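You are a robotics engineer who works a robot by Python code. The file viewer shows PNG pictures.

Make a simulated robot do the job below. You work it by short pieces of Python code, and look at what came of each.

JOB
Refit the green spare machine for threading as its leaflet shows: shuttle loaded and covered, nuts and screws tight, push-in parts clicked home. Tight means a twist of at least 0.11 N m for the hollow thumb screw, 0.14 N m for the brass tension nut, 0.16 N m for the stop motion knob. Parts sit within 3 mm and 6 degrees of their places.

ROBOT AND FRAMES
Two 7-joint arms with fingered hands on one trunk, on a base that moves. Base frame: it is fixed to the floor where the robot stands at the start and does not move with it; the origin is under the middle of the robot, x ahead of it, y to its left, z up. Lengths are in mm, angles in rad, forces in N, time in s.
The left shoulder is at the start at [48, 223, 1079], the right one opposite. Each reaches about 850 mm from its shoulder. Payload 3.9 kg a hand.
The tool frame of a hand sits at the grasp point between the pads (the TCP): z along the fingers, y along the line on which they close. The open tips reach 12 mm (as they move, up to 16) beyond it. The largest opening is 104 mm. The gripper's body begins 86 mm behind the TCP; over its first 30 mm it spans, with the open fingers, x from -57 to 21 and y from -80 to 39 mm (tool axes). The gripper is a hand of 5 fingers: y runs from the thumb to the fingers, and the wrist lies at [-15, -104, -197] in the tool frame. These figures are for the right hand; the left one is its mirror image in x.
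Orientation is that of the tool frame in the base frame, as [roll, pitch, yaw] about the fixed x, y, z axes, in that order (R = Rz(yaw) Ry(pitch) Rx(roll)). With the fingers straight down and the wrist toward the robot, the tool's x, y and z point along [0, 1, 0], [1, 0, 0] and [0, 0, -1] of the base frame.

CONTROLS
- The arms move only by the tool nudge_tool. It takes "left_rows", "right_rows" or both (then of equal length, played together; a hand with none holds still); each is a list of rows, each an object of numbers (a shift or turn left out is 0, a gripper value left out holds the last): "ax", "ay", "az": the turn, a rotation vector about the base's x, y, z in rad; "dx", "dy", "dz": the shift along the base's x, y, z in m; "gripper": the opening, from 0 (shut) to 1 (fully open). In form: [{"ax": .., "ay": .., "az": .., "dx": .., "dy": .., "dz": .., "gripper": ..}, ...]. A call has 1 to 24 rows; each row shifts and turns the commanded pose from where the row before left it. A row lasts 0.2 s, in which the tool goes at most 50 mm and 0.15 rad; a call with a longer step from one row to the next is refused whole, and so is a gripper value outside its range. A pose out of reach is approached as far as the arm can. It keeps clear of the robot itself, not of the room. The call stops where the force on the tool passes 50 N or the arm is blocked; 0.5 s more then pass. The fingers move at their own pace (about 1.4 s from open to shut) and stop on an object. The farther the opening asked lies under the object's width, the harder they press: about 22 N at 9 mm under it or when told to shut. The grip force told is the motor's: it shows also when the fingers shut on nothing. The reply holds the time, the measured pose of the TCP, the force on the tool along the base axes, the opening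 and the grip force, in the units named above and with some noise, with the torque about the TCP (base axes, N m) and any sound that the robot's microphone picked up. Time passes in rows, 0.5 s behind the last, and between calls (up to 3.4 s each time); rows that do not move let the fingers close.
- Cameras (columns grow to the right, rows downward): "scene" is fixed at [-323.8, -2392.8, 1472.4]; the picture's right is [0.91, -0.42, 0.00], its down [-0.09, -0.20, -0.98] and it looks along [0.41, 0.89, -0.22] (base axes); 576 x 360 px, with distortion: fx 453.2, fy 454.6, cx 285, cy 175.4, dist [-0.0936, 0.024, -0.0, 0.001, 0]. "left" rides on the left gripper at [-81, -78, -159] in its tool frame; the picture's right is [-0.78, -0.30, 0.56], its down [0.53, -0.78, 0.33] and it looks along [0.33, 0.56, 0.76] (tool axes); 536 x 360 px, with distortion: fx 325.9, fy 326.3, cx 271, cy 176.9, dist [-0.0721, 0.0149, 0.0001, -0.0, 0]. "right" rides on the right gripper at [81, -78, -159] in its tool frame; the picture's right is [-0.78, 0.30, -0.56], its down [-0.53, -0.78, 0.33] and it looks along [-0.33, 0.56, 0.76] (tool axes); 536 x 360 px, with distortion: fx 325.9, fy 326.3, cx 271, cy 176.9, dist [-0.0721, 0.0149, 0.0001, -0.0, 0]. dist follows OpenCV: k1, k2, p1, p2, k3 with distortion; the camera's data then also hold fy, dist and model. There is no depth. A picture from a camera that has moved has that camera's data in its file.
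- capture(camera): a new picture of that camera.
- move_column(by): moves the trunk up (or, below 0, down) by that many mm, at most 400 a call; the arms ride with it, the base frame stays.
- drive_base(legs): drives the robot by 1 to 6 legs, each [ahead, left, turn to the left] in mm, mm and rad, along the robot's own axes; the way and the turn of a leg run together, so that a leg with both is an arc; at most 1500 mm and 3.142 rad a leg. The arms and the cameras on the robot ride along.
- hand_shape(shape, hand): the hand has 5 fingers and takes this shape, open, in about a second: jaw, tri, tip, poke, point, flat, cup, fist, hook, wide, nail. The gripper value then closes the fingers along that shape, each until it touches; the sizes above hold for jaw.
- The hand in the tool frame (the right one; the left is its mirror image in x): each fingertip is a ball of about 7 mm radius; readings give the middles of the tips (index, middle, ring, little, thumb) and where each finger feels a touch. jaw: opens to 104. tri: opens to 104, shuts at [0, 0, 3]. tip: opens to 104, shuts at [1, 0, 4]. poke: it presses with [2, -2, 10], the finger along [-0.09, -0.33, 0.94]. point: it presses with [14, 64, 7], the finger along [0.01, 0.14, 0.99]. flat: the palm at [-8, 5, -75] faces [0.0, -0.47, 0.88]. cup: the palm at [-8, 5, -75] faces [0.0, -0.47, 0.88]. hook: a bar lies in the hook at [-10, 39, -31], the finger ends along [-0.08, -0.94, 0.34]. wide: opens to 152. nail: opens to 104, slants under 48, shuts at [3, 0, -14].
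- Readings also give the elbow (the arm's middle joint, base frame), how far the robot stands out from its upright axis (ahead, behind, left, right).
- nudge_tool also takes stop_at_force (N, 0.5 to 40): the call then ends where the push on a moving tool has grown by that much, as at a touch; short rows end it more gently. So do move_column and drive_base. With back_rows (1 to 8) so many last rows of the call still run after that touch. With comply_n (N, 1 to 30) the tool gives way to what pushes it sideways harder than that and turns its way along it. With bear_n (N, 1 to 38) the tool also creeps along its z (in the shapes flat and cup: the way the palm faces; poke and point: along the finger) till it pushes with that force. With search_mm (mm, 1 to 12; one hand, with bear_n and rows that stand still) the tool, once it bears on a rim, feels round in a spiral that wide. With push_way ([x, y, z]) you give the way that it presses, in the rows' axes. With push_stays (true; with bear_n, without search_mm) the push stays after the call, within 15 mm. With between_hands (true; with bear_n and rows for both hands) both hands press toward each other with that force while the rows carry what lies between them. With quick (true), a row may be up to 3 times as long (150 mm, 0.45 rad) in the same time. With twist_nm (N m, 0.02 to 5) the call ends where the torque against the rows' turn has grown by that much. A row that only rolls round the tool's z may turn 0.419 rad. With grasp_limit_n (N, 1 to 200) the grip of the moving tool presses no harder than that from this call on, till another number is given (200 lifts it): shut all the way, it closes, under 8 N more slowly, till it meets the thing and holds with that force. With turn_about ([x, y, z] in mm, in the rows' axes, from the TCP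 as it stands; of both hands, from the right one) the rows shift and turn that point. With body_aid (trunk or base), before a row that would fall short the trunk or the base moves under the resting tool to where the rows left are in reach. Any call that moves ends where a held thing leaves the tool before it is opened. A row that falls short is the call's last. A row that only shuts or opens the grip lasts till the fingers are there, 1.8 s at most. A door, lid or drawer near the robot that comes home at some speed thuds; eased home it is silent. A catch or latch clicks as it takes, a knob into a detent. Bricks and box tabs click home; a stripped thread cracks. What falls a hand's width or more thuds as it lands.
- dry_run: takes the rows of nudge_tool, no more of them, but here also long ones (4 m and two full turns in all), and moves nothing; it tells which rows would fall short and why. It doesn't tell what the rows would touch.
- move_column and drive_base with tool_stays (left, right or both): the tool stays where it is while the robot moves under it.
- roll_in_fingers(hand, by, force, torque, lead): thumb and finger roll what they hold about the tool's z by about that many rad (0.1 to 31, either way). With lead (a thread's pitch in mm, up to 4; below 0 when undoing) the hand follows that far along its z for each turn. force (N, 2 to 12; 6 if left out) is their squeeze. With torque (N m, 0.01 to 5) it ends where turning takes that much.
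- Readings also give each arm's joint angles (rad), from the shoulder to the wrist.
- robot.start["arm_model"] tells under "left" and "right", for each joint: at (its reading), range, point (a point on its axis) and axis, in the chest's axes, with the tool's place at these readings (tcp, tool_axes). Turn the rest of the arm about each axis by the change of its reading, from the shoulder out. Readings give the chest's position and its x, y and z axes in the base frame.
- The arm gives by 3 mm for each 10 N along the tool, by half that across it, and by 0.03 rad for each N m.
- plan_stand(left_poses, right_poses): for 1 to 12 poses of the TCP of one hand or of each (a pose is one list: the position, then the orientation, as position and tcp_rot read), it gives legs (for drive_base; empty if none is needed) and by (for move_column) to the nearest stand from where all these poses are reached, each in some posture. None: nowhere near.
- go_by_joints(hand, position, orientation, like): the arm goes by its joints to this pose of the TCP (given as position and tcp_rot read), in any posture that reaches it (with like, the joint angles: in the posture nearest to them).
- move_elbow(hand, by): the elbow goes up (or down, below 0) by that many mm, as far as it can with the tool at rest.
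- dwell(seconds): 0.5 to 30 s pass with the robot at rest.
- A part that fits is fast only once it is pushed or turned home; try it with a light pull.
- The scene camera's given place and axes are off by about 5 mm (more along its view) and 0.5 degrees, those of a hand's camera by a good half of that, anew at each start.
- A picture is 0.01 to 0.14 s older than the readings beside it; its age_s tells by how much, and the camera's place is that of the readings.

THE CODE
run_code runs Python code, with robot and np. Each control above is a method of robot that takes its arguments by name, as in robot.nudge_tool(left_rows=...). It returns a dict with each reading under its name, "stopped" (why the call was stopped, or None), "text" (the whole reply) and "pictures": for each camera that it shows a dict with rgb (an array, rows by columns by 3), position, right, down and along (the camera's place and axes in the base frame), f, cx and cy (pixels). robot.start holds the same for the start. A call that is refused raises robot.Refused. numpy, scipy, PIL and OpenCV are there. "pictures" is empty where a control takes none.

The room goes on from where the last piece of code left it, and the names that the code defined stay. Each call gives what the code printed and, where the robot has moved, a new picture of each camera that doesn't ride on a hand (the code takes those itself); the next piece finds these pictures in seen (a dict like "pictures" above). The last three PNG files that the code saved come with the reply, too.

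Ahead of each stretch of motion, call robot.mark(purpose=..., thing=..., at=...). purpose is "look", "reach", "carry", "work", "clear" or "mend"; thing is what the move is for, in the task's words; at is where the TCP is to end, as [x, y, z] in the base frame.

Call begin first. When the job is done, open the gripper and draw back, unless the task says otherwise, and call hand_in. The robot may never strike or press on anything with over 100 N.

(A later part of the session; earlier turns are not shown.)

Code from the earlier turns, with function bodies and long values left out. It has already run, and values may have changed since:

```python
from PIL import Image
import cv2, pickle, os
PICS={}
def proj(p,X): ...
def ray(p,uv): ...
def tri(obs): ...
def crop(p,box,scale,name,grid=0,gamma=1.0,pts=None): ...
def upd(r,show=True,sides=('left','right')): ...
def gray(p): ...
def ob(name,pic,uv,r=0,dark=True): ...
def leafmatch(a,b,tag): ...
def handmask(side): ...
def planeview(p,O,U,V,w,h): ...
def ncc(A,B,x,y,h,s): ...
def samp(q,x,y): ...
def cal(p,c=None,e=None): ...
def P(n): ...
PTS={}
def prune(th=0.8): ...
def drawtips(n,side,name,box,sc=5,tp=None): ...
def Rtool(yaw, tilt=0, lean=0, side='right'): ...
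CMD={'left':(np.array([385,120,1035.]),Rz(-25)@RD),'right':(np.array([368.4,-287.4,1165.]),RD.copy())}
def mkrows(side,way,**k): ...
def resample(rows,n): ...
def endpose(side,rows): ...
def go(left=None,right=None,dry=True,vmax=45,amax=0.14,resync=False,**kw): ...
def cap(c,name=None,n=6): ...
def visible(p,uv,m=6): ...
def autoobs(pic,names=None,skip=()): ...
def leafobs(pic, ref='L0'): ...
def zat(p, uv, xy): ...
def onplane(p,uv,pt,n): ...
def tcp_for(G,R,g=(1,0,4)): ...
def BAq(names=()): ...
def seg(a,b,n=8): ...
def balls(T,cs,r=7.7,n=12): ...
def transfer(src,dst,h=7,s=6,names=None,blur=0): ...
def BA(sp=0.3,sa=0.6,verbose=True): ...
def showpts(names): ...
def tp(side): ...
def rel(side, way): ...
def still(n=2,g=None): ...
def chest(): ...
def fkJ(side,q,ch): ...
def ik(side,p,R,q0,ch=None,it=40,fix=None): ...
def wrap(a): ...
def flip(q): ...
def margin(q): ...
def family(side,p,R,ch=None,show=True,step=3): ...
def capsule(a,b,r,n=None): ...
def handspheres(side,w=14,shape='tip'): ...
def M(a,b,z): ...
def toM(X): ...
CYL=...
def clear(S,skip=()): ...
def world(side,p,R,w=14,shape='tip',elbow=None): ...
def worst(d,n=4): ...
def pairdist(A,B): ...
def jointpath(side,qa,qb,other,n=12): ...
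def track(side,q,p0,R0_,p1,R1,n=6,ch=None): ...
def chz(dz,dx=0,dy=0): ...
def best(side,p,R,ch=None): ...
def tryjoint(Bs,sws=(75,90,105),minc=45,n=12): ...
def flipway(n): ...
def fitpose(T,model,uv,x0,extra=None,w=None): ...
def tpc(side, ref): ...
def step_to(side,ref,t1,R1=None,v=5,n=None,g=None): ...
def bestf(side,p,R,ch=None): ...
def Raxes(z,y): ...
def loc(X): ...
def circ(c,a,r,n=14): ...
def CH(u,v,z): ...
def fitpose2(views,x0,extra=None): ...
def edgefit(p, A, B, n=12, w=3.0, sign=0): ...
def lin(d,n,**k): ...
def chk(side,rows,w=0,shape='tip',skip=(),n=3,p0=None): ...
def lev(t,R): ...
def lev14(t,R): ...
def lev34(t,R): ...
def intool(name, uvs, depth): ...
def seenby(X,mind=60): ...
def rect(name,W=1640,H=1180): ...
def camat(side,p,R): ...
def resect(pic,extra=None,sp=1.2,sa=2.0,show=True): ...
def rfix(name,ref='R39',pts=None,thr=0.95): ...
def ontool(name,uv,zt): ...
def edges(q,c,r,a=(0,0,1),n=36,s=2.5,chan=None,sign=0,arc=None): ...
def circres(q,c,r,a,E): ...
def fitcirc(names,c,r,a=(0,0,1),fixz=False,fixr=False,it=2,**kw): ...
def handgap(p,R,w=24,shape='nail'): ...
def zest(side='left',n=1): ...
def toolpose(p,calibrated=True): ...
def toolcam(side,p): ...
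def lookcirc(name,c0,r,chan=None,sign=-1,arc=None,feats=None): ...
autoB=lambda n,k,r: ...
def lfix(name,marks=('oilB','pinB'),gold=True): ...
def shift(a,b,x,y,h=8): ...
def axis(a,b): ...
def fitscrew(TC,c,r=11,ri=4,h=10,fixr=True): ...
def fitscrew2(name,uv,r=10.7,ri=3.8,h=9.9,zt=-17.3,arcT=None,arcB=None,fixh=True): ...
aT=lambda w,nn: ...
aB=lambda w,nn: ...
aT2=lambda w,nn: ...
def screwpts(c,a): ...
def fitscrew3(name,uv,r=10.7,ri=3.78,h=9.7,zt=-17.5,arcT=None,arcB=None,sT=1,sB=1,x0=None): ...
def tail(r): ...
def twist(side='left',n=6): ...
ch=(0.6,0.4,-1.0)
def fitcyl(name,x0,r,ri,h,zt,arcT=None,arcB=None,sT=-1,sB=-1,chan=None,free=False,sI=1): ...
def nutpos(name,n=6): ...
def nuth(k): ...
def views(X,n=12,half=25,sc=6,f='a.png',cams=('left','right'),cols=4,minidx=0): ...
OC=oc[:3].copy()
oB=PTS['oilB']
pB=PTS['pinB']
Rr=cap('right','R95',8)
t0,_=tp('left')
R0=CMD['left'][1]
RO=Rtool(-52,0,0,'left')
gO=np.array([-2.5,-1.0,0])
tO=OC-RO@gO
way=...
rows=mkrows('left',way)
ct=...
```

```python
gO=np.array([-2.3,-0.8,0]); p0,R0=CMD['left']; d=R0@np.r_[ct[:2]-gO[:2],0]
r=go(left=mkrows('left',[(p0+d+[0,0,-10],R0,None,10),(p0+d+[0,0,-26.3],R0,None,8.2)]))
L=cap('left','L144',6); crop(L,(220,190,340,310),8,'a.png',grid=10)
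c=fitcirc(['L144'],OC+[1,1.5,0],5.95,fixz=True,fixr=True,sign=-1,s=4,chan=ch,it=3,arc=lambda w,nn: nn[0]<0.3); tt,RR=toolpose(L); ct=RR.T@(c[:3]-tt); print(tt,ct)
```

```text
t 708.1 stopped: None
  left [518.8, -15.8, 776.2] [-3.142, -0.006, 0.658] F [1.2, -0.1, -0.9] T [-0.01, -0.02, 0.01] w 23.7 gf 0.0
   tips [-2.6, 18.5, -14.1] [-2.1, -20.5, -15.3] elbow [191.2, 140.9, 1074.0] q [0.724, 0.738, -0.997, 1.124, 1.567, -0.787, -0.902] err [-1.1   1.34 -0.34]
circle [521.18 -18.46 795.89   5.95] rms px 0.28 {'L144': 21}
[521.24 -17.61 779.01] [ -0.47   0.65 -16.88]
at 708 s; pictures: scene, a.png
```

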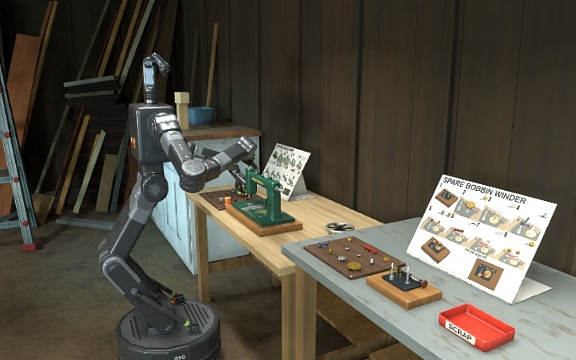

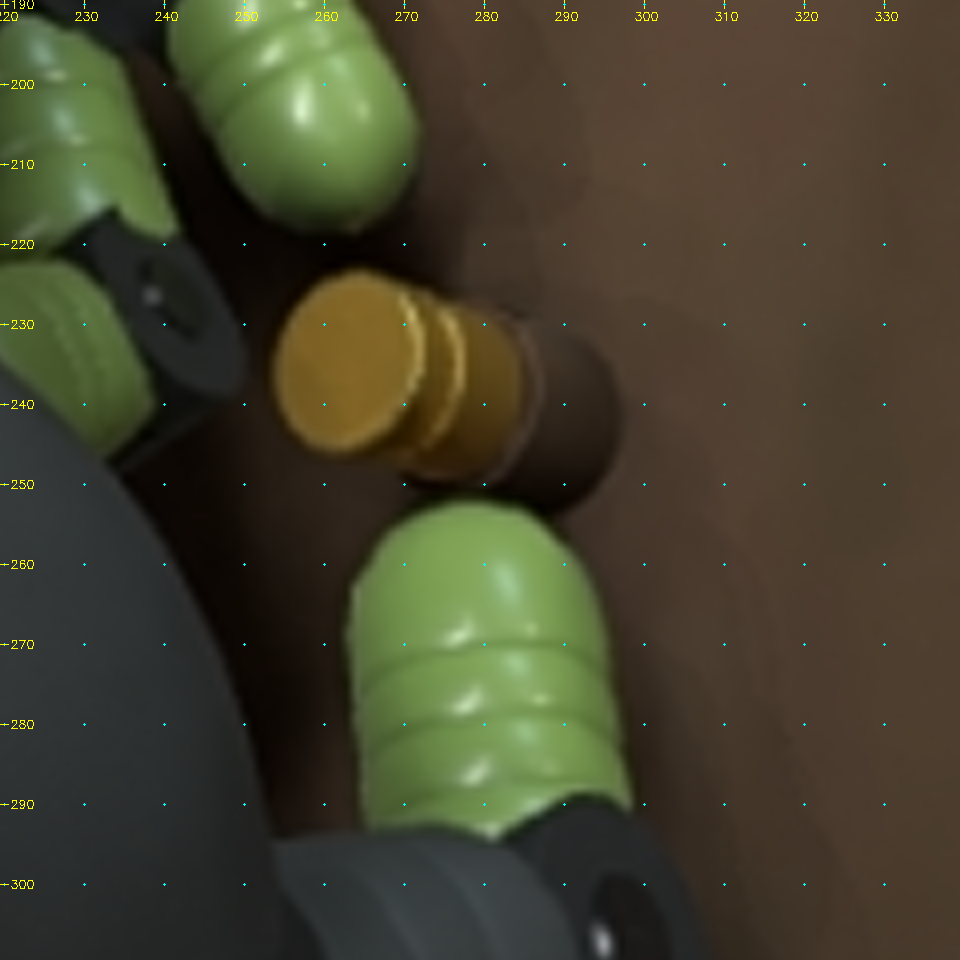

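```python
print(ontool('L144',(263,234.6),-19))
R0=CMD['left'][1]; d=R0@np.array([0.5,0.3,0])
r=go(left=lin(d,1)+[{'gripper':0.0}]+still(1),grasp_limit_n=6)
robot.mark(purpose='carry',thing='brass oil cup',at=[474,-435,988])
r=go(left=lin((0,0,10),2)+lin((0,0,16),2))
L=cap('left','L145',8); crop(L,(235,200,315,280),12,'a.png',grid=10)
```

```text
[ -1.76  -0.73 -19.  ]
t 710.0 stopped: None
  left [519.9, -16.4, 777.2] [-3.142, -0.006, 0.658] F [0.9, 0.6, 0.2] T [-0.01, 0.0, 0.0] w 6.9 gf 5.8
   tips [-3.9, 9.1, -13.1] [-3.2, -12.8, -15.6] elbow [189.3, 139.2, 1074.9] q [0.726, 0.737, -0.995, 1.122, 1.566, -0.787, -0.902] err [-0.57  0.67  0.66]
   > left_mean force: [0.44, -0.47, 0.11]
   > left_touch: [[-2.8, 4.1, -11.6], -, -, -, [-3.1, -7.3, -15.3]]
   > right_mean force: [0.18, 0.11, -0.2]
t 711.2 stopped: None
  left [519.4, -16.0, 802.9] [-3.142, -0.006, 0.658] F [-1.0, -1.0, -0.5] T [-0.01, 0.03, -0.02] w 6.5 gf 6.2
   tips [-3.9, 9.1, -13.1] [-3.2, -12.8, -15.6] elbow [186.8, 150.2, 1086.7] q [0.761, 0.787, -1.025, 1.204, 1.56, -0.801, -0.829] err [-1.07  1.07  0.36]
   > left_touch: [[-3.3, 3.9, -11.8], -, -, -, [-3.3, -6.7, -15.1]]
at 711 s; pictures: scene, a.png
```

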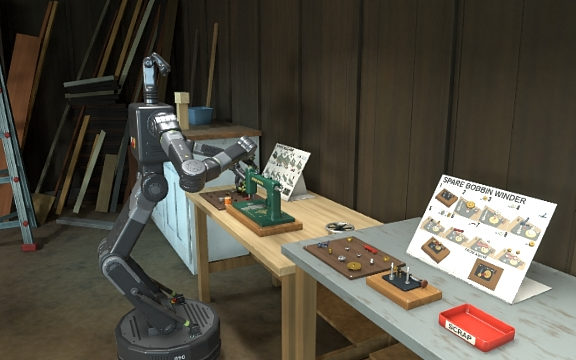

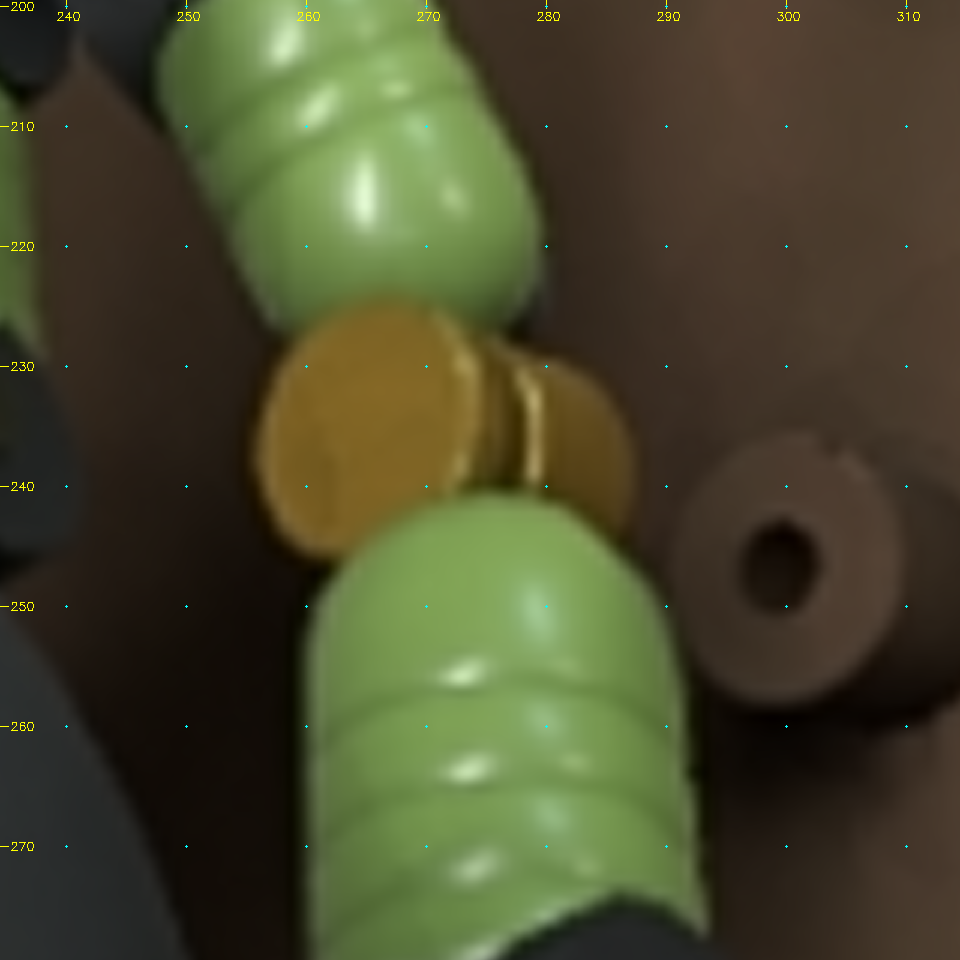

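```python
xa,E0=fitcyl('L144',[-1.76,-0.73,-19,0,0],5.95,0,13.5,-19,chan=ch,free=True,arcT=lambda w,nn: nn[0]<0.2 and w[0]<266,arcB=lambda w,nn:nn@[0.95,0.3]>0.1)
xo,E=fitcyl('L145',[-2.6,-1.3,-19,0,0],xa[5],0,xa[7],-19,chan=ch,arcT=lambda w,nn: nn[0]<0.2 and w[0]<268 and not(w[1]>243 and w[0]>261),arcB=lambda w,nn:nn[0]>0.2 and w[1]<243)
Image.fromarray(np.hstack([crop(PICS['L144'],(245,215,300,260),11,None,pts=E0),crop(PICS['L145'],(245,215,300,260),11,None,pts=E)])).save('a.png')
```

```text
L144 33 0 28 c [ -2.08  -0.66 -19.  ] tilt [2.8 0.9] r,ri,h [ 6.08 -0.   11.99] rms 0.59
L145 28 0 16 c [ -3.13  -2.11 -19.  ] tilt [ 2.7 -0.1] r,ri,h [ 6.08  0.   11.99] rms 0.71
at 711 s; pictures: a.png
```

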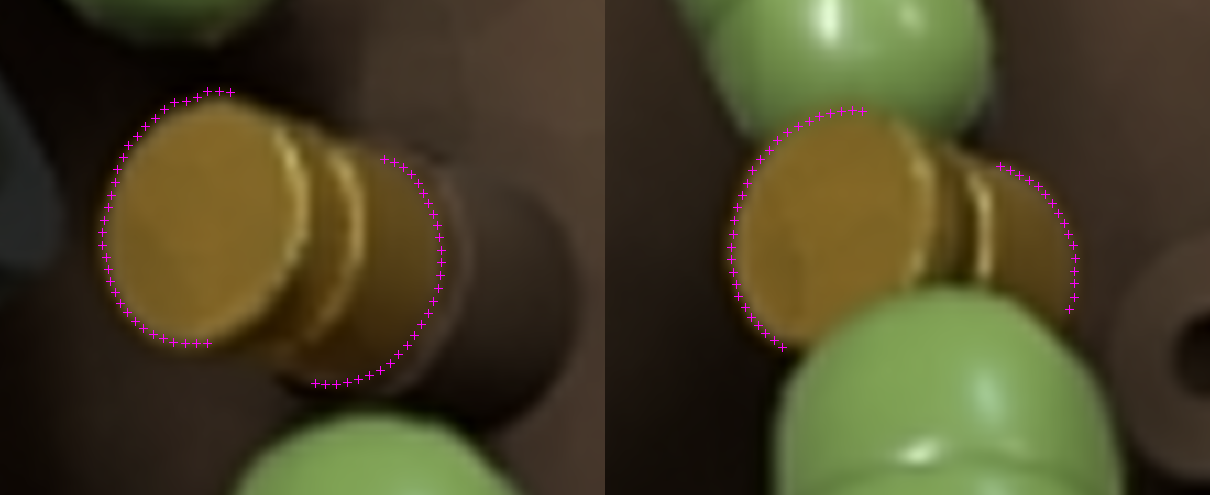

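```python
cO=np.array([-2.9,-2.0,-19]); aO=axis(0,np.radians(-0.8)); endO=cO+22.5*aO
RO2=Rtool(-56,0,0.8,'left'); tgt=oB+[0,0,8]-RO2@endO
R0=CMD['left'][1]
way=rel('left',[((522,-25,850),R0,None,24),((530,-130,1000),RO2,None,30),((520,-300,1055),RO2,None,30),((485,-425,1040),RO2,None,30),(tgt,RO2,None,14)])
rows=mkrows('left',way); ok=chk('left',rows,7,'nail',skip=('oil',)); print(handgap(tgt,RO2,10))
if ok and len(rows)<=24:
    r=go(left=rows)
    L=cap('left','L146',8); Rr=cap('right','R97',10)
    crop(L,(235,200,335,280),10,'a.png',grid=10); crop(Rr,(205,205,275,265),14,'b.png',grid=5)
    print(toolpose(L)[0])
```

```text
23 rows; least clearance [('arm', (20, 23)), ('pin', (24, 1)), ('nut', (24, 23)), ('stud', (25, 23)), ('pbar', (36, 16))]
every row is in reach
57.54418881288957
t 716.8 stopped: None
  left [475.0, -435.8, 1002.4] [3.125, -0.004, 0.593] F [0.2, -0.6, 0.5] T [-0.01, 0.0, -0.03] w 6.2 gf 6.7
   tips [-3.9, 9.1, -13.1] [-3.2, -12.8, -15.6] elbow [316.4, -61.4, 1144.8] q [1.197, 0.087, -1.262, 1.447, 0.965, -1.14, 0.304] err [-2.26 -0.24  1.28]
   > left_touch: [[-2.6, 4.3, -12.8], -, -, -, [-3.2, -6.7, -13.3]]
[ 474.68 -438.37 1003.47]
at 717 s; pictures: scene, a.png, b.png
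```

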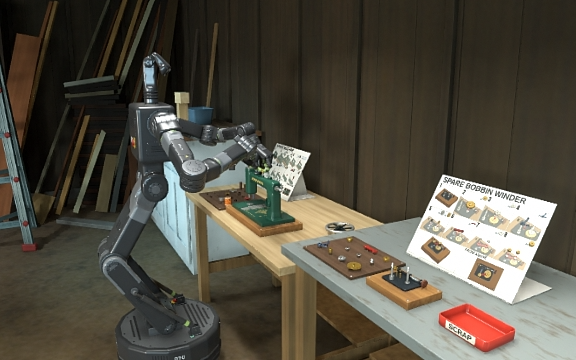

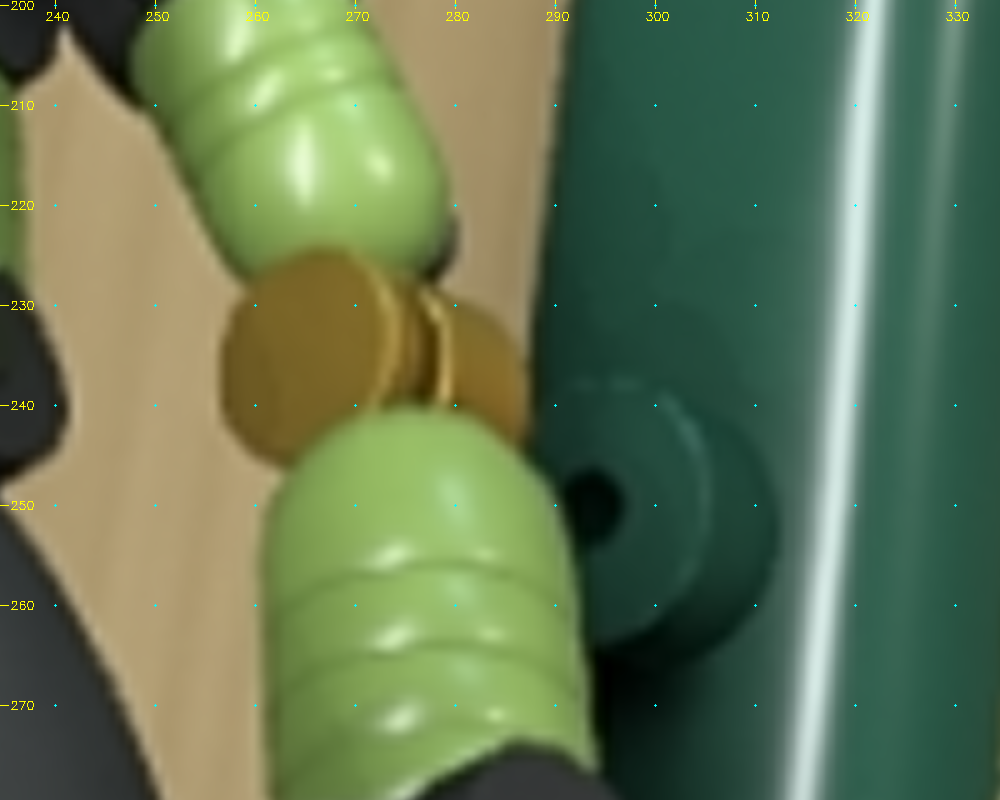

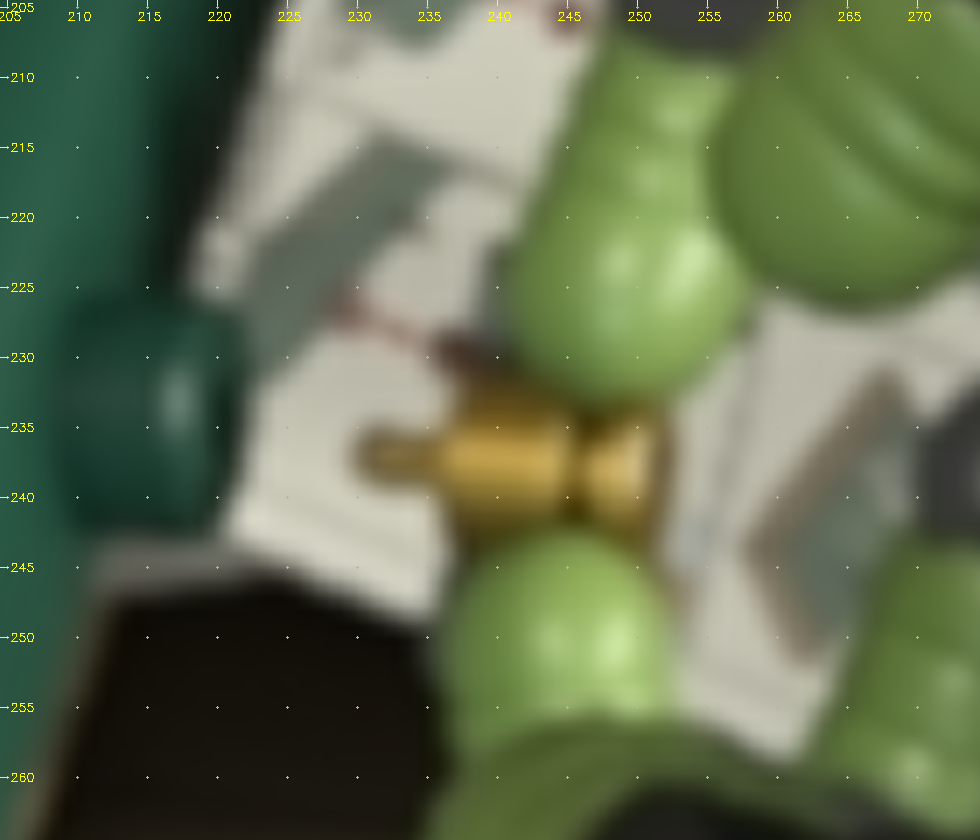

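```python
rfix('R97'); Q=P('R97')
ob('oilB','L146',(293.6,250.2),4); 
try: resect('L146')
except Exception as e: print(e)
T=P('L146'); tt,RR=toolpose(PICS['L146']); print(tt,proj(T,oB),proj(Q,oB))
xo,E=fitcyl('L146',[-3.13,-2.11,-19,0.05,0],xa[5],0,xa[7],-19,chan=(0,0.3,1),sT=1,sB=1,arcT=lambda w,nn: nn[0]<-0.3 and 228<w[1]<245,arcB=lambda w,nn:nn[0]>0.2 and w[1]<236)
top=tri([(T,(265.3,235.3)),(Q,(251.6,238.2))]); print('top',top, 'model',tt+RR@cO)
top=top[0]
o=Q['position']; d=np.ravel(ray(Q,(229.6,237.1)))
# point on right ray nearest the vertical through top
s=((top-o)[:2]@d[:2])/(d[:2]@d[:2]); e=o+s*d; print('stem end',e,'offset to hole',oB-e)
crop(PICS['R97'],(205,215,265,255),16,'b.png',pts=proj(Q,np.vstack([circ(oB,(0,0,1),7.5,16),[oB,top,top-[0,0,13.5],top-[0,0,20]]])))
```

```text
R97 10 rms 0.13 [ 1.24  0.45 -0.24 -1.19  1.   -2.03]
L146 1 rms 0.02 [-0.49  0.88 -0.16 -0.47 -0.25  0.09]
[ 475.03 -437.31 1003.57] [[293.76 250.04]] [[220.23 234.11]]
L146 17 0 9 c [ -3.34  -2.07 -18.99] tilt [3.3 0.1] r,ri,h [ 6.08  0.   11.99] rms 0.56
top (array([ 472.31, -437.46, 1021.51]), [0.14, 0.14]) model [ 471.29 -437.04 1022.53]
stem end [ 472.35 -437.51 1001.21] offset to hole [-0.3   2.81 -9.6 ]
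at 717 s; pictures: b.png
```

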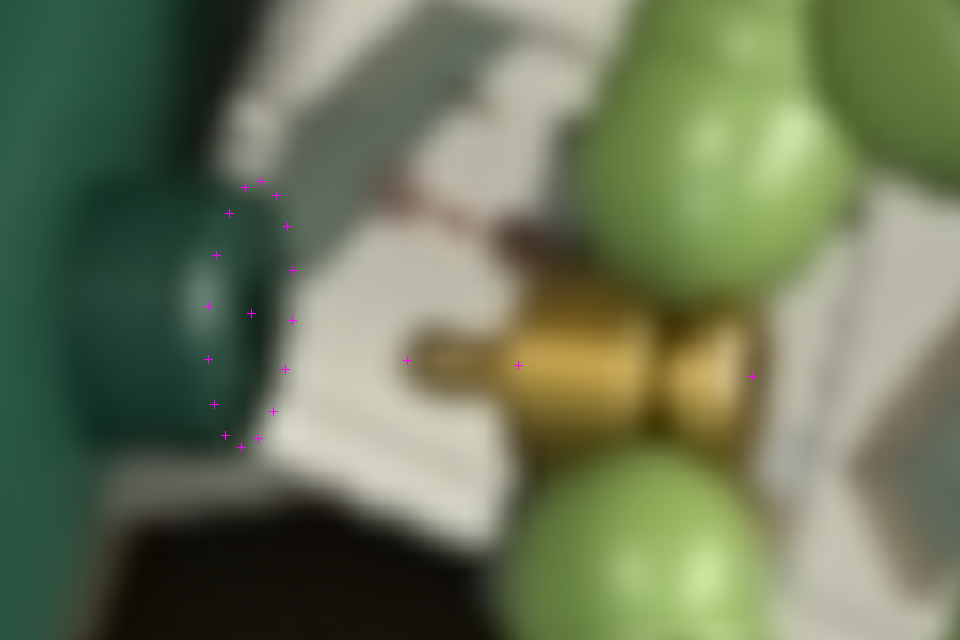

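```python
p0,R0=CMD['left']
r=go(left=mkrows('left',[(p0+[-0.3,2.7,-7.3],R0,None,4)]))
L=cap('left','L147',8); Rr=cap('right','R98',12)
rfix('R98'); Q=P('R98')
crop(L,(235,200,335,280),10,'a.png',grid=10); crop(Rr,(205,215,265,255),16,'b.png',grid=5,pts=proj(Q,[oB,oB+[0,0,2.3],oB+[0,0,22.6]]))
```

```text
t 717.5 stopped: None
  left [473.1, -432.6, 994.5] [3.127, -0.004, 0.593] F [-0.4, 0.7, 0.1] T [-0.02, -0.02, -0.02] w 6.2 gf 5.6
   tips [-3.9, 9.1, -13.1] [-3.2, -12.8, -15.6] elbow [315.4, -53.4, 1141.8] q [1.182, 0.099, -1.267, 1.456, 0.956, -1.129, 0.302] err [-3.86  0.26  0.68]
   > left_touch: [[-3.0, 4.7, -13.2], -, -, -, [-3.7, -7.5, -13.7]]
R98 10 rms 0.24 [ 1.37  0.78 -1.02 -0.87  1.12 -1.75]
at 718 s; pictures: scene, a.png, b.png
```

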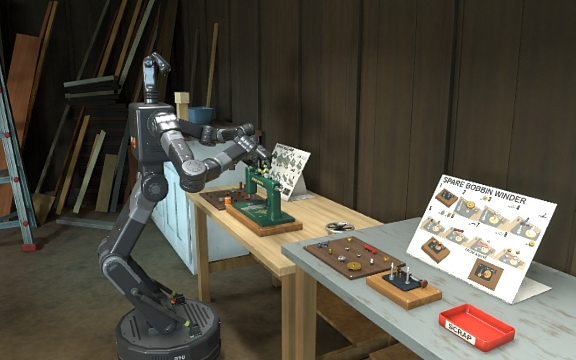

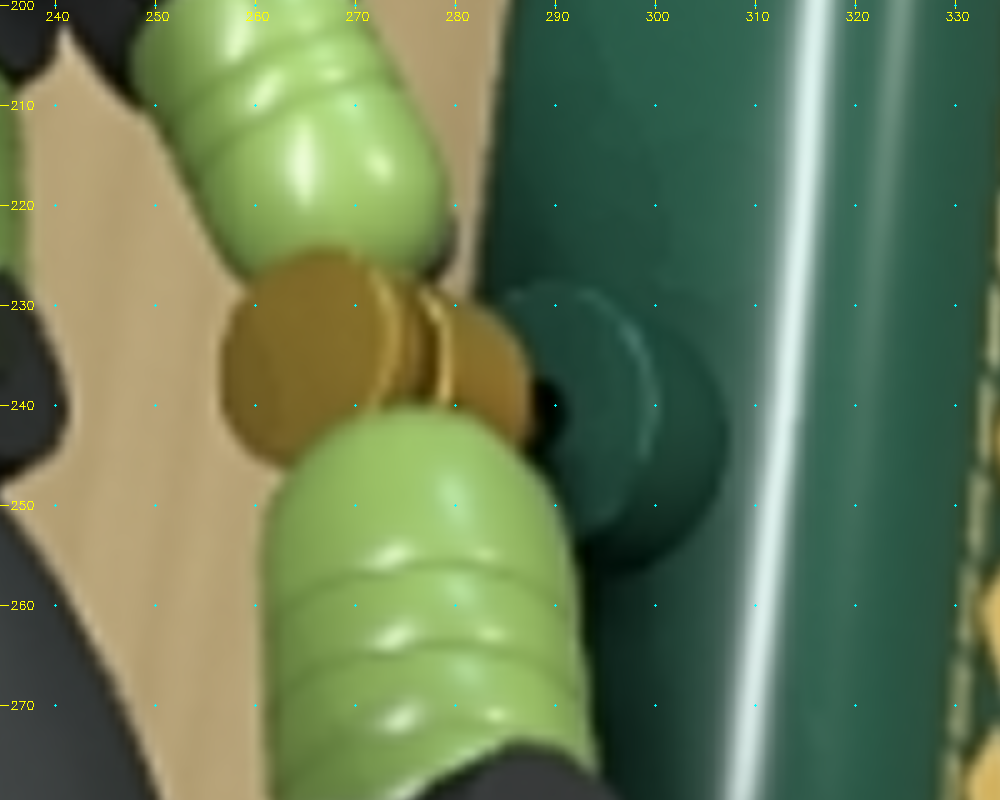

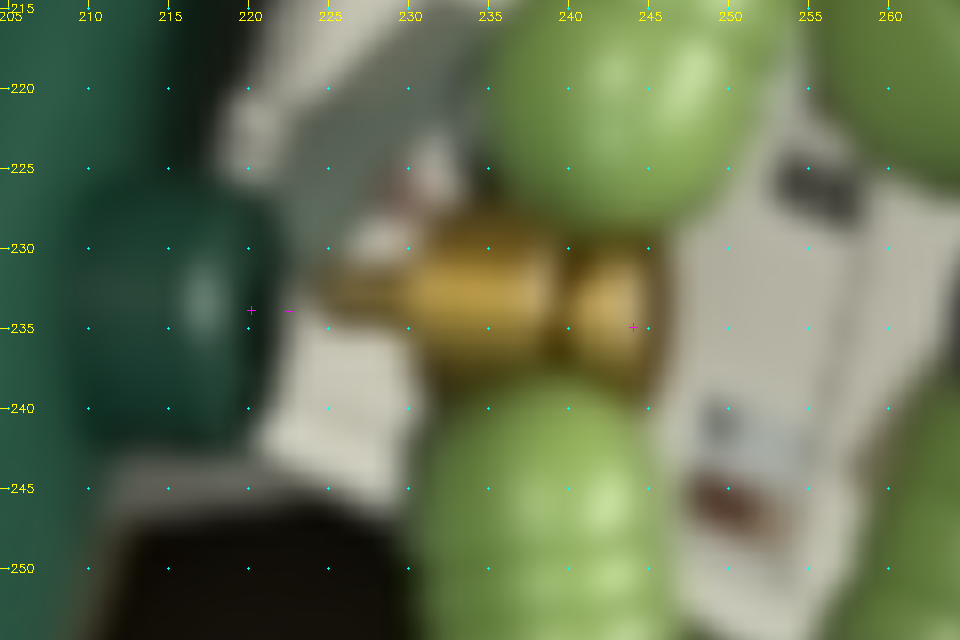

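```python
g0=gray(PICS['R97']).astype(np.float32); g1=gray(PICS['R98']).astype(np.float32)
def trk(a,b,x,y,h=7,s=10,chan=None):
    A=PICS[a]['rgb'].astype(np.float32); B=PICS[b]['rgb'].astype(np.float32)
    c=cv2.matchTemplate(B[y-h-s:y+h+s+1,x-h-s:x+h+s+1],A[y-h:y+h+1,x-h:x+h+1],cv2.TM_CCOEFF_NORMED); _,mx,_,(i,j)=cv2.minMaxLoc(c)
    di=(c[j,i-1]-c[j,i+1])/(2*(c[j,i-1]-2*c[j,i]+c[j,i+1])); dj=(c[j-1,i]-c[j+1,i])/(2*(c[j-1,i]-2*c[j,i]+c[j+1,i]))
    return np.array([i-s+di,j-s+dj]),mx
sR,m=trk('R97','R98',244,238,6); sL,m2=trk('L146','L147',305,248,7,14); sB,m3=trk('R97','R98',214,234,6,3); print(sR,m,sL,m2,sB,m3)
ob('oilB','L147',np.array([293.6,250.2])+sL,4); resect('L147'); T=P('L147'); Q=P('R97')
top=tri([(T,(265.3,235.3)),(Q,np.array([251.6,238.2])+sR-sB)]); print(top); top=top[0]
print('offset',oB-(top-[0,0,20.3]))
```

```text
[-6.04 -4.36] 0.9499867558479309 [-5.24 -8.65] 0.8845759034156799 [-0.04  0.08] 0.9842877388000488
L147 1 rms 0.02 [-1.69 -0.2   0.11  0.12 -0.74  0.14]
(array([ 471.66, -433.36, 1015.39]), [0.16, 0.16])
offset [ 0.39 -1.34 -3.48]
at 718 s; pictures: none, as the robot has not moved
```

```python
p0,R0=CMD['left']
r=go(left=mkrows('left',[(p0+[0.35,-1.1,-2.2],R0,None,3)]))
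L=cap('left','L148',6); Rr=cap('right','R99',10)
sR2,m=trk('R98','R99',238,234,6); sL2,m2=trk('L147','L148',300,240,7,8); sB2,m3=trk('R98','R99',213,234,5,3); print(sR2,m,sL2,m2,sB2,m3)
ob('oilB','L148',np.array([293.6,250.2])+sL+sL2,4); resect('L148'); T=P('L148')
top=tri([(T,(265.3,235.3)),(Q,np.array([251.6,238.2])+sR-sB+sR2-sB2)])[0]; off=oB-(top-[0,0,20.3]); print('offset',off)
if np.hypot(*off[:2])<0.9:
    p0,R0=CMD['left']
    r=go(left=mkrows('left',[(p0+[off[0]*0.7,off[1]*0.7,-1.0],R0,None,3),(p0+[off[0]*0.7,off[1]*0.7,-10],R0,None,1.5)]),stop_at_force=2.5)
    L=cap('left','L149',6); Rr=cap('right','R100',10)
crop(L,(235,200,335,280),10,'a.png',grid=10); crop(Rr,(205,215,265,255),16,'b.png',grid=5)
```

```text
t 718.0 stopped: None
  left [475.9, -433.3, 993.9] [3.127, -0.002, 0.593] F [0.2, 0.5, 0.2] T [0.0, 0.01, 0.02] w 6.2 gf 6.3
   tips [-3.9, 9.1, -13.1] [-3.2, -12.8, -15.6] elbow [313.1, -55.0, 1136.8] q [1.182, 0.096, -1.267, 1.449, 0.956, -1.126, 0.298] err [-1.41  0.66  2.28]
   > left_touch: [[-3.3, 3.9, -13.5], -, -, -, [-3.0, -6.6, -14.3]]
[-2.13  0.85] 0.9564522504806519 [-0.67 -0.83] 0.85453861951828 [-0.1  -0.23] 0.9923592209815979
L148 1 rms 0.02 [-0.96  1.04 -0.15 -0.51 -0.46  0.12]
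offset [-0.85 -1.03 -1.49]
at 718 s; pictures: scene, a.png, b.png
```

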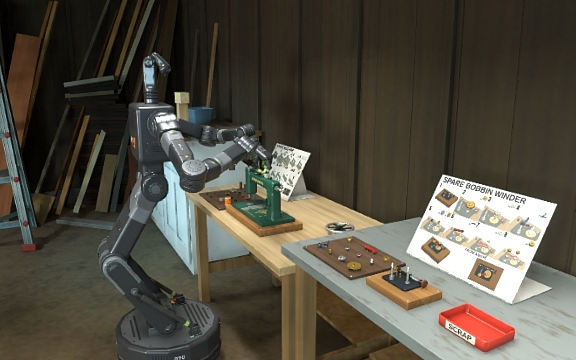

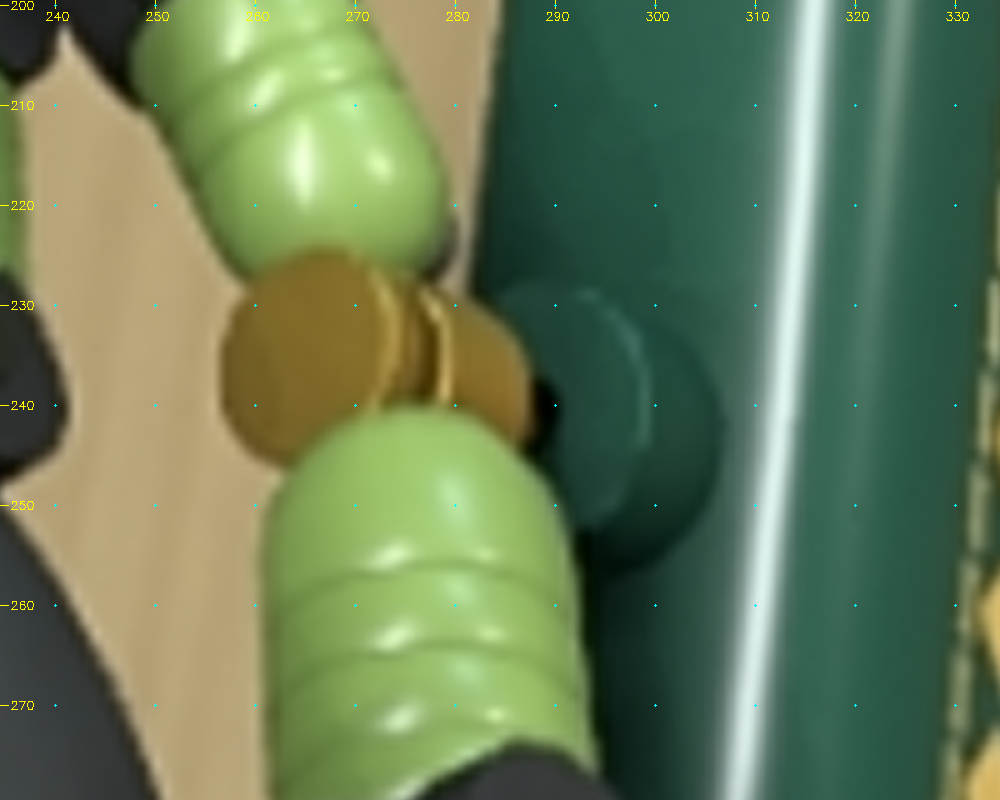

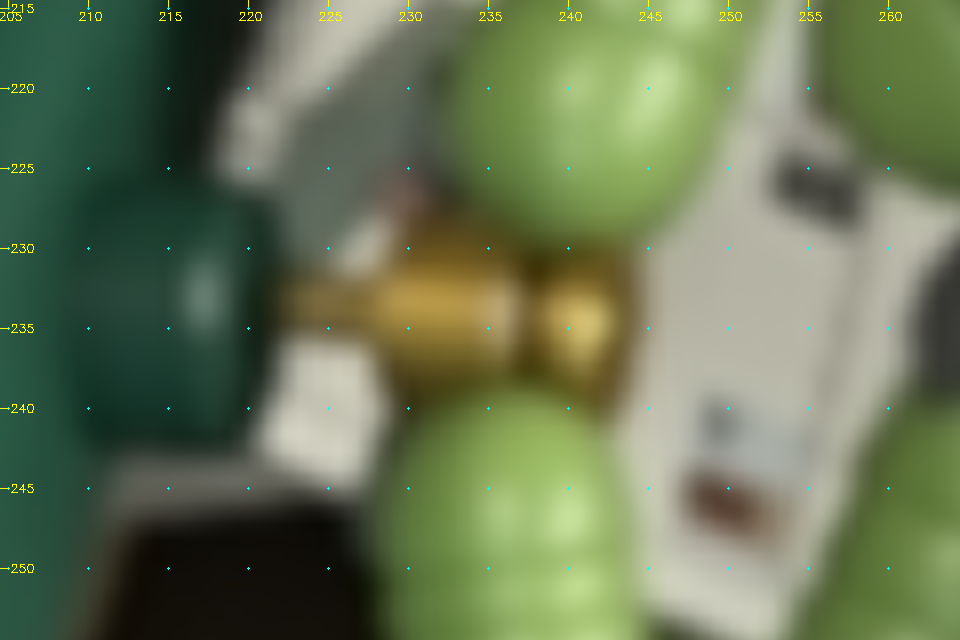

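```python
p0,R0=CMD['left']; dd=np.array([-0.6,-0.8,0])
r=go(left=mkrows('left',[(p0+dd+[0,0,-0.5],R0,None,3),(p0+dd+[0,0,-9.5],R0,None,1.5)]),stop_at_force=2.5)
L=cap('left','L149',6); Rr=cap('right','R100',10)
crop(L,(235,200,335,280),10,'a.png',grid=10); crop(Rr,(205,215,265,255),16,'b.png',grid=5)
```

```text
t 720.1 stopped: stopped in row 7 (left hand): the force on the tool changed by as much as was asked; the commanded pose now lies on the row's line, as far along as the tool got
  left [475.0, -433.8, 984.7] [3.125, -0.004, 0.593] F [-1.5, -0.8, 0.0] T [0.0, -0.02, 0.0] w 6.6 gf 6.3
   tips [-3.9, 9.1, -13.1] [-3.2, -12.8, -15.6] elbow [313.3, -53.6, 1133.8] q [1.168, 0.094, -1.274, 1.44, 0.944, -1.112, 0.293] err [0. 0. 0.]
   > left_touch: [[-3.1, 4.1, -11.7], -, -, -, [-2.4, -6.6, -14.8]]
   > heard: snap
   > stopped in row 7 (left hand): the force on the tool changed by as much as was asked; the commanded pose now lies on the row's line, as far along as the tool got
at 720 s; pictures: scene, a.png, b.png
```

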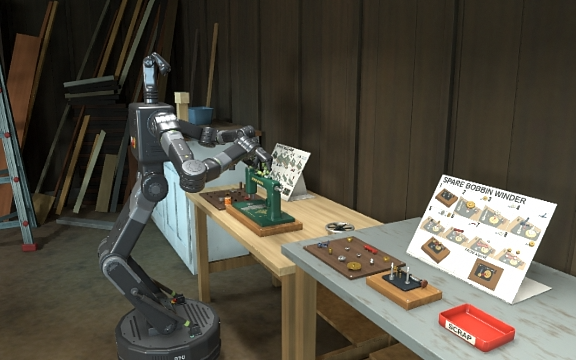

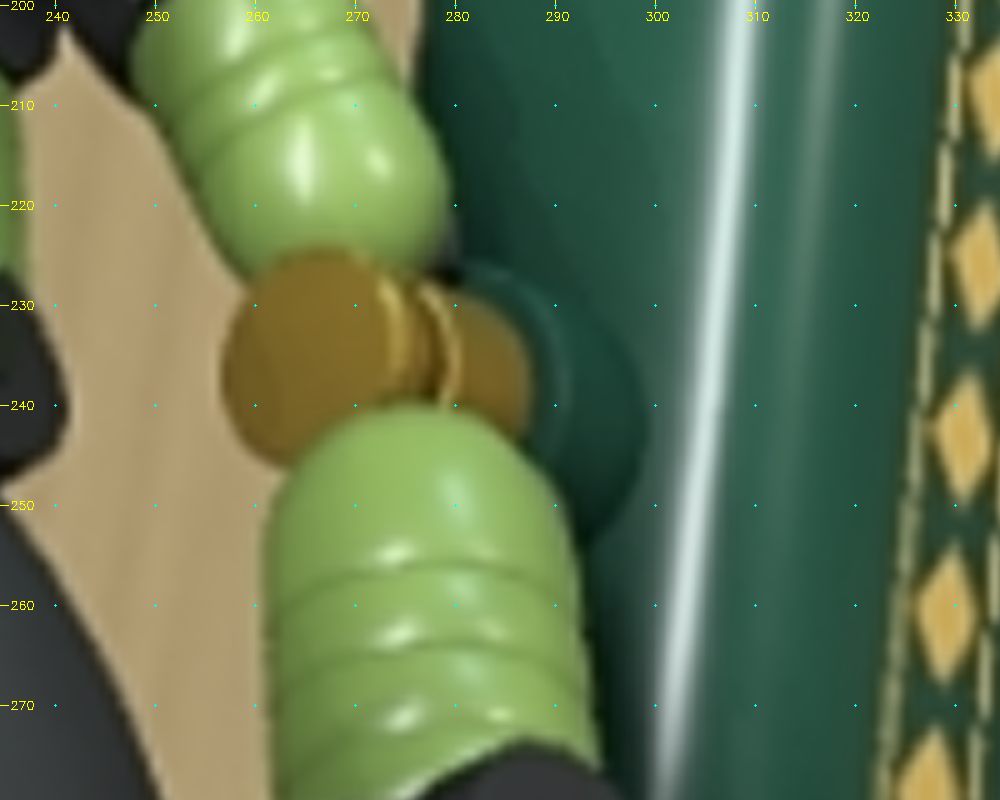

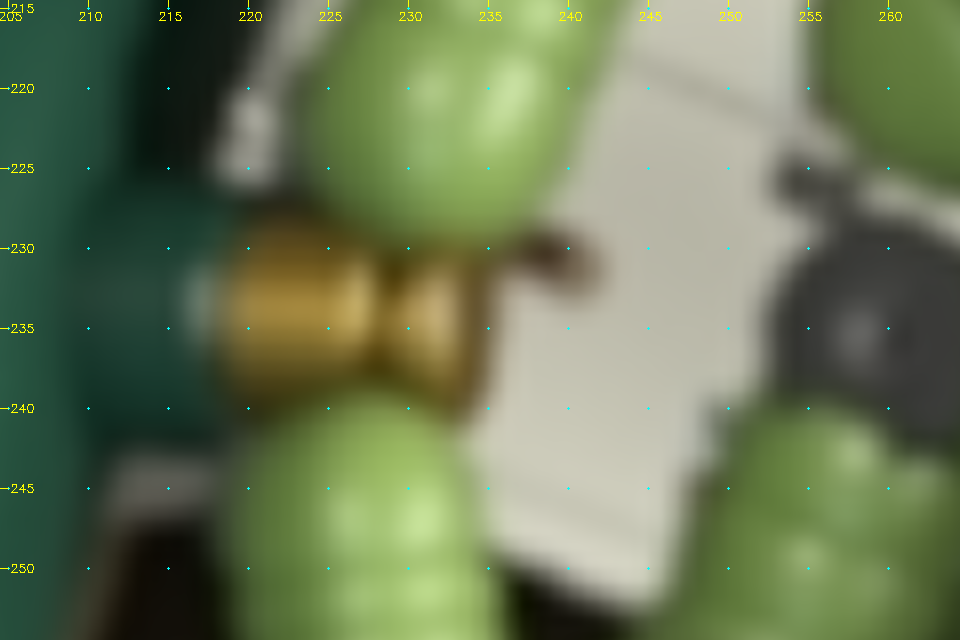

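```python
robot.mark(purpose='work',thing='brass oil cup',at=[475,-434,986])
r=go(left=lin((0,0,2.4),3)+still(2),stop_at_force=2.5)
Rr=cap('right','R101',10); print(trk('R100','R101',226,234,5,4)); crop(Rr,(205,215,265,255),16,'b.png',grid=5)
```

```text
t 721.2 stopped: None
  left [475.6, -432.8, 985.8] [3.125, -0.004, 0.593] F [-1.1, -0.7, -3.0] T [0.01, -0.02, 0.0] w 6.4 gf 6.3
   tips [-3.9, 9.1, -13.1] [-3.2, -12.8, -15.6] elbow [315.7, -58.6, 1134.7] q [1.169, 0.094, -1.272, 1.442, 0.946, -1.114, 0.295] err [ 0.6  1.  -1.3]
   > left_mean force: [-1.44, -0.55, -2.49]
   > left_touch: [[-3.6, 3.5, -12.4], -, -, -, [-3.1, -7.1, -15.1]]
   > right_mean force: [-0.05, -0.11, 0.15]
(array([-0.51,  0.13], dtype=float32), 0.9150965809822083)
at 721 s; pictures: scene, b.png
```

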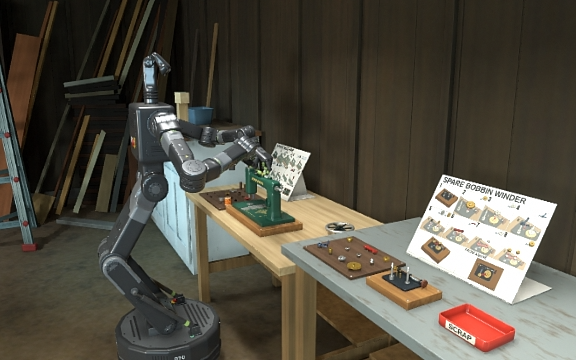

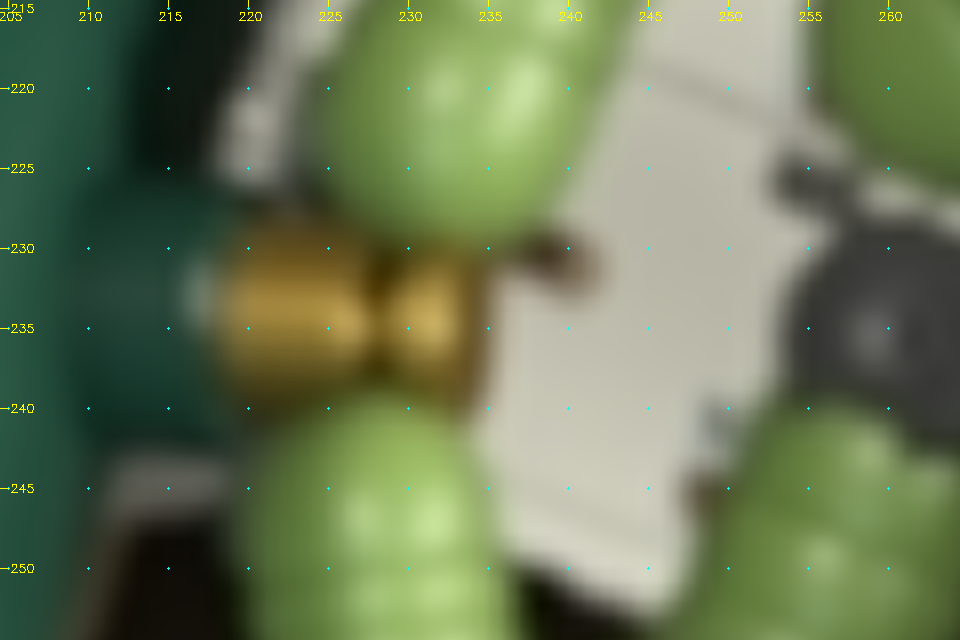

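```python
CYL['oil']=(472.05,-434.7,6,1005.2)
robot.mark(purpose='clear',thing='brass oil cup',at=[478,-430,1030])
r=go(left=[{'gripper':0.19}],grasp_limit_n=200)
t0,_=tp('left'); R0=CMD['left'][1]
PT=np.array([575.2,25.2,838.]); RP_=Rtool(-50,0,0,'left'); gP=np.array([-3.3,-1.3,0]); tP=PT-RP_@gP; tP[2]=838
way=rel('left',[(t0+[0,0,28],R0,None,14),((510,-380,1050),R0,None,40),((550,-180,1035),RP_,None,48),((575,10,890),RP_,None,48),(tP,RP_,None,28)])
rows=mkrows('left',way)
if chk('left',rows,19,'nail',skip=('oil',)):
    robot.mark(purpose='reach',thing='spool pin',at=[578,26,799])
    r=go(left=rows)
    L=cap('left','L150',8); crop(L,(230,195,370,295),7,'a.png',grid=10); print(toolpose(L)[0])
    Rr=cap('right','R102',10); crop(Rr,(195,165,285,265),9,'b.png')
```

```text
t 722.8 stopped: None
  left [476.7, -433.6, 986.4] [3.125, -0.004, 0.593] F [0.2, 0.7, 0.0] T [0.0, -0.01, 0.01] w 19.4 gf 0.0
   tips [-3.3, 17.5, -13.6] [-2.9, -17.9, -15.2] elbow [314.9, -55.7, 1133.4] q [1.171, 0.094, -1.271, 1.44, 0.948, -1.115, 0.293] err [ 1.7  0.2 -0.7]
   > left_mean force: [-0.51, -0.34, -0.71]
   > right_mean force: [-0.07, -0.04, -0.01]
17 rows; least clearance [('pin', (8, 17)), ('stud', (18, 3)), ('arm', (20, 1)), ('nut', (20, 3)), ('pbar', (34, 5))]
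every row is in reach
t 726.6 stopped: None
  left [578.9, 27.1, 838.6] [3.139, 0.004, 0.695] F [0.8, 0.0, 0.2] T [-0.01, 0.02, 0.01] w 19.4 gf 0.0
   tips [-3.3, 17.5, -13.6] [-2.9, -17.9, -15.2] elbow [227.4, 125.5, 1101.5] q [0.901, 0.679, -0.929, 0.878, 1.62, -0.97, -1.012] err [2.66 0.46 1.53]
[577.1   27.1  839.73]
at 727 s; pictures: scene, a.png, b.png
```

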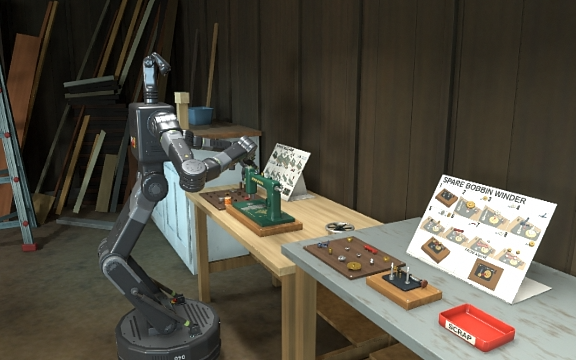

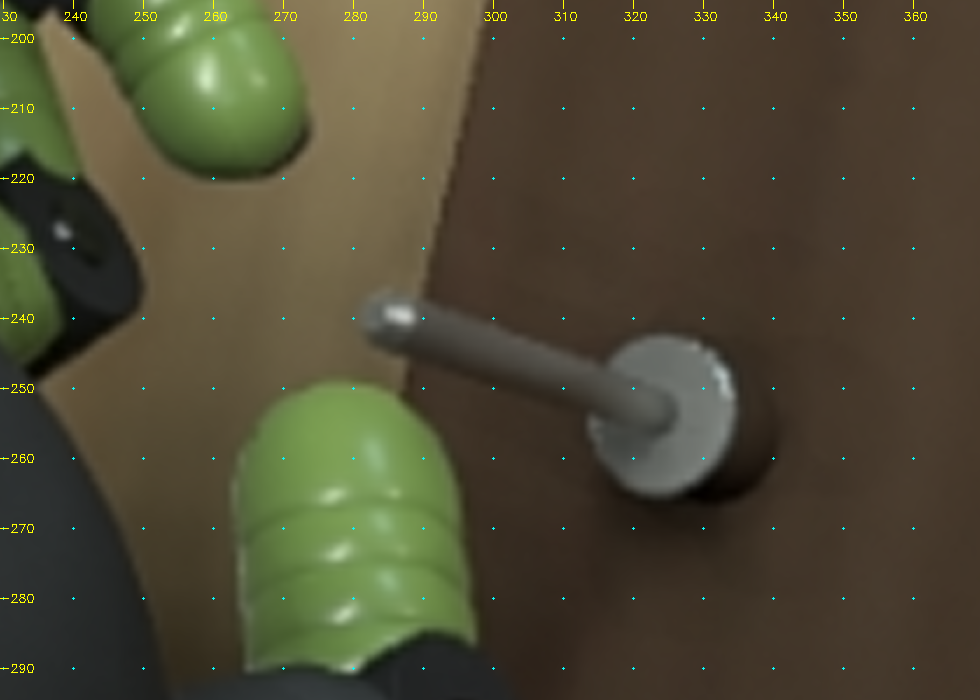

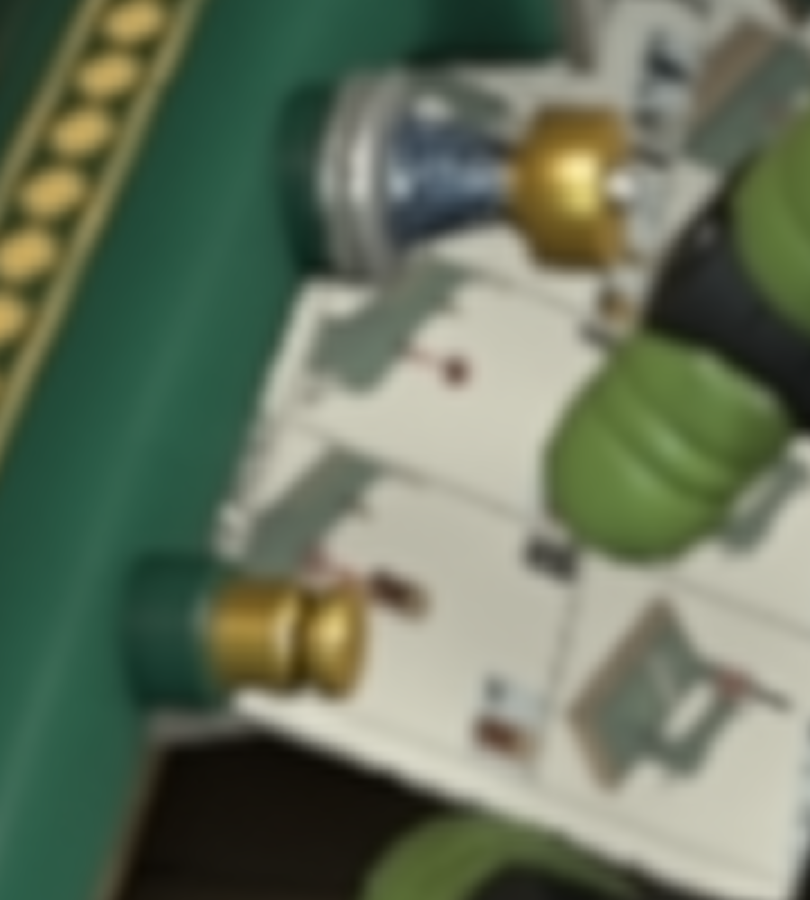

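```python
L=PICS['L150']; tt,RR=toolpose(L)
c=fitcirc(['L150'],np.array([575.3,25,785.1]),8.03,fixz=True,fixr=True,sign=-1,s=4,it=3,arc=lambda w,nn: nn[0]>-0.6); cc=RR.T@(c[:3]-tt); print(cc)
for zt in(2,4): print(ontool('L150',(284.8,240.4),zt))
p0,R0=CMD['left']; d=R0@np.r_[cc[:2]-gP[:2],0]; print(d)
r=go(left=mkrows('left',[(p0+d+[0,0,-8],R0,None,8),(p0+d+[0,0,-39],R0,None,11)]))
L=cap('left','L151',8); crop(L,(215,195,325,285),9,'a.png',grid=10); tt,RR=toolpose(L); print(tt)
c=fitcirc(['L151'],c[:3],8.03,fixz=True,fixr=True,sign=-1,s=5,it=3,arc=lambda w,nn: nn[0]>-0.3 and w[1]<250); cc=RR.T@(c[:3]-tt); print(cc)
```

```text
circle [575.5   25.56 785.1    8.03] rms px 0.21 {'L150': 25}
[-2.05  0.11 54.64]
[-2.44 -0.27  2.  ]
[-1.47  0.66  4.  ]
[ 1.86 -0.28 -0.  ]
t 728.8 stopped: None
  left [579.1, 27.5, 796.9] [-3.141, 0.002, 0.696] F [-0.5, 0.4, -0.9] T [0.0, -0.04, 0.05] w 19.4 gf 0.1
   tips [-3.3, 17.5, -13.6] [-2.9, -17.9, -15.2] elbow [235.2, 103.6, 1089.9] q [0.876, 0.593, -0.902, 0.714, 1.637, -0.937, -1.147] err [ 1.    1.14 -1.17]
[578.24  26.42 797.77]
circle [575.16  25.24 785.1    8.03] rms px 0.15 {'L151': 13}
[-3.09 -1.07 12.68]
at 729 s; pictures: scene, a.png
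```

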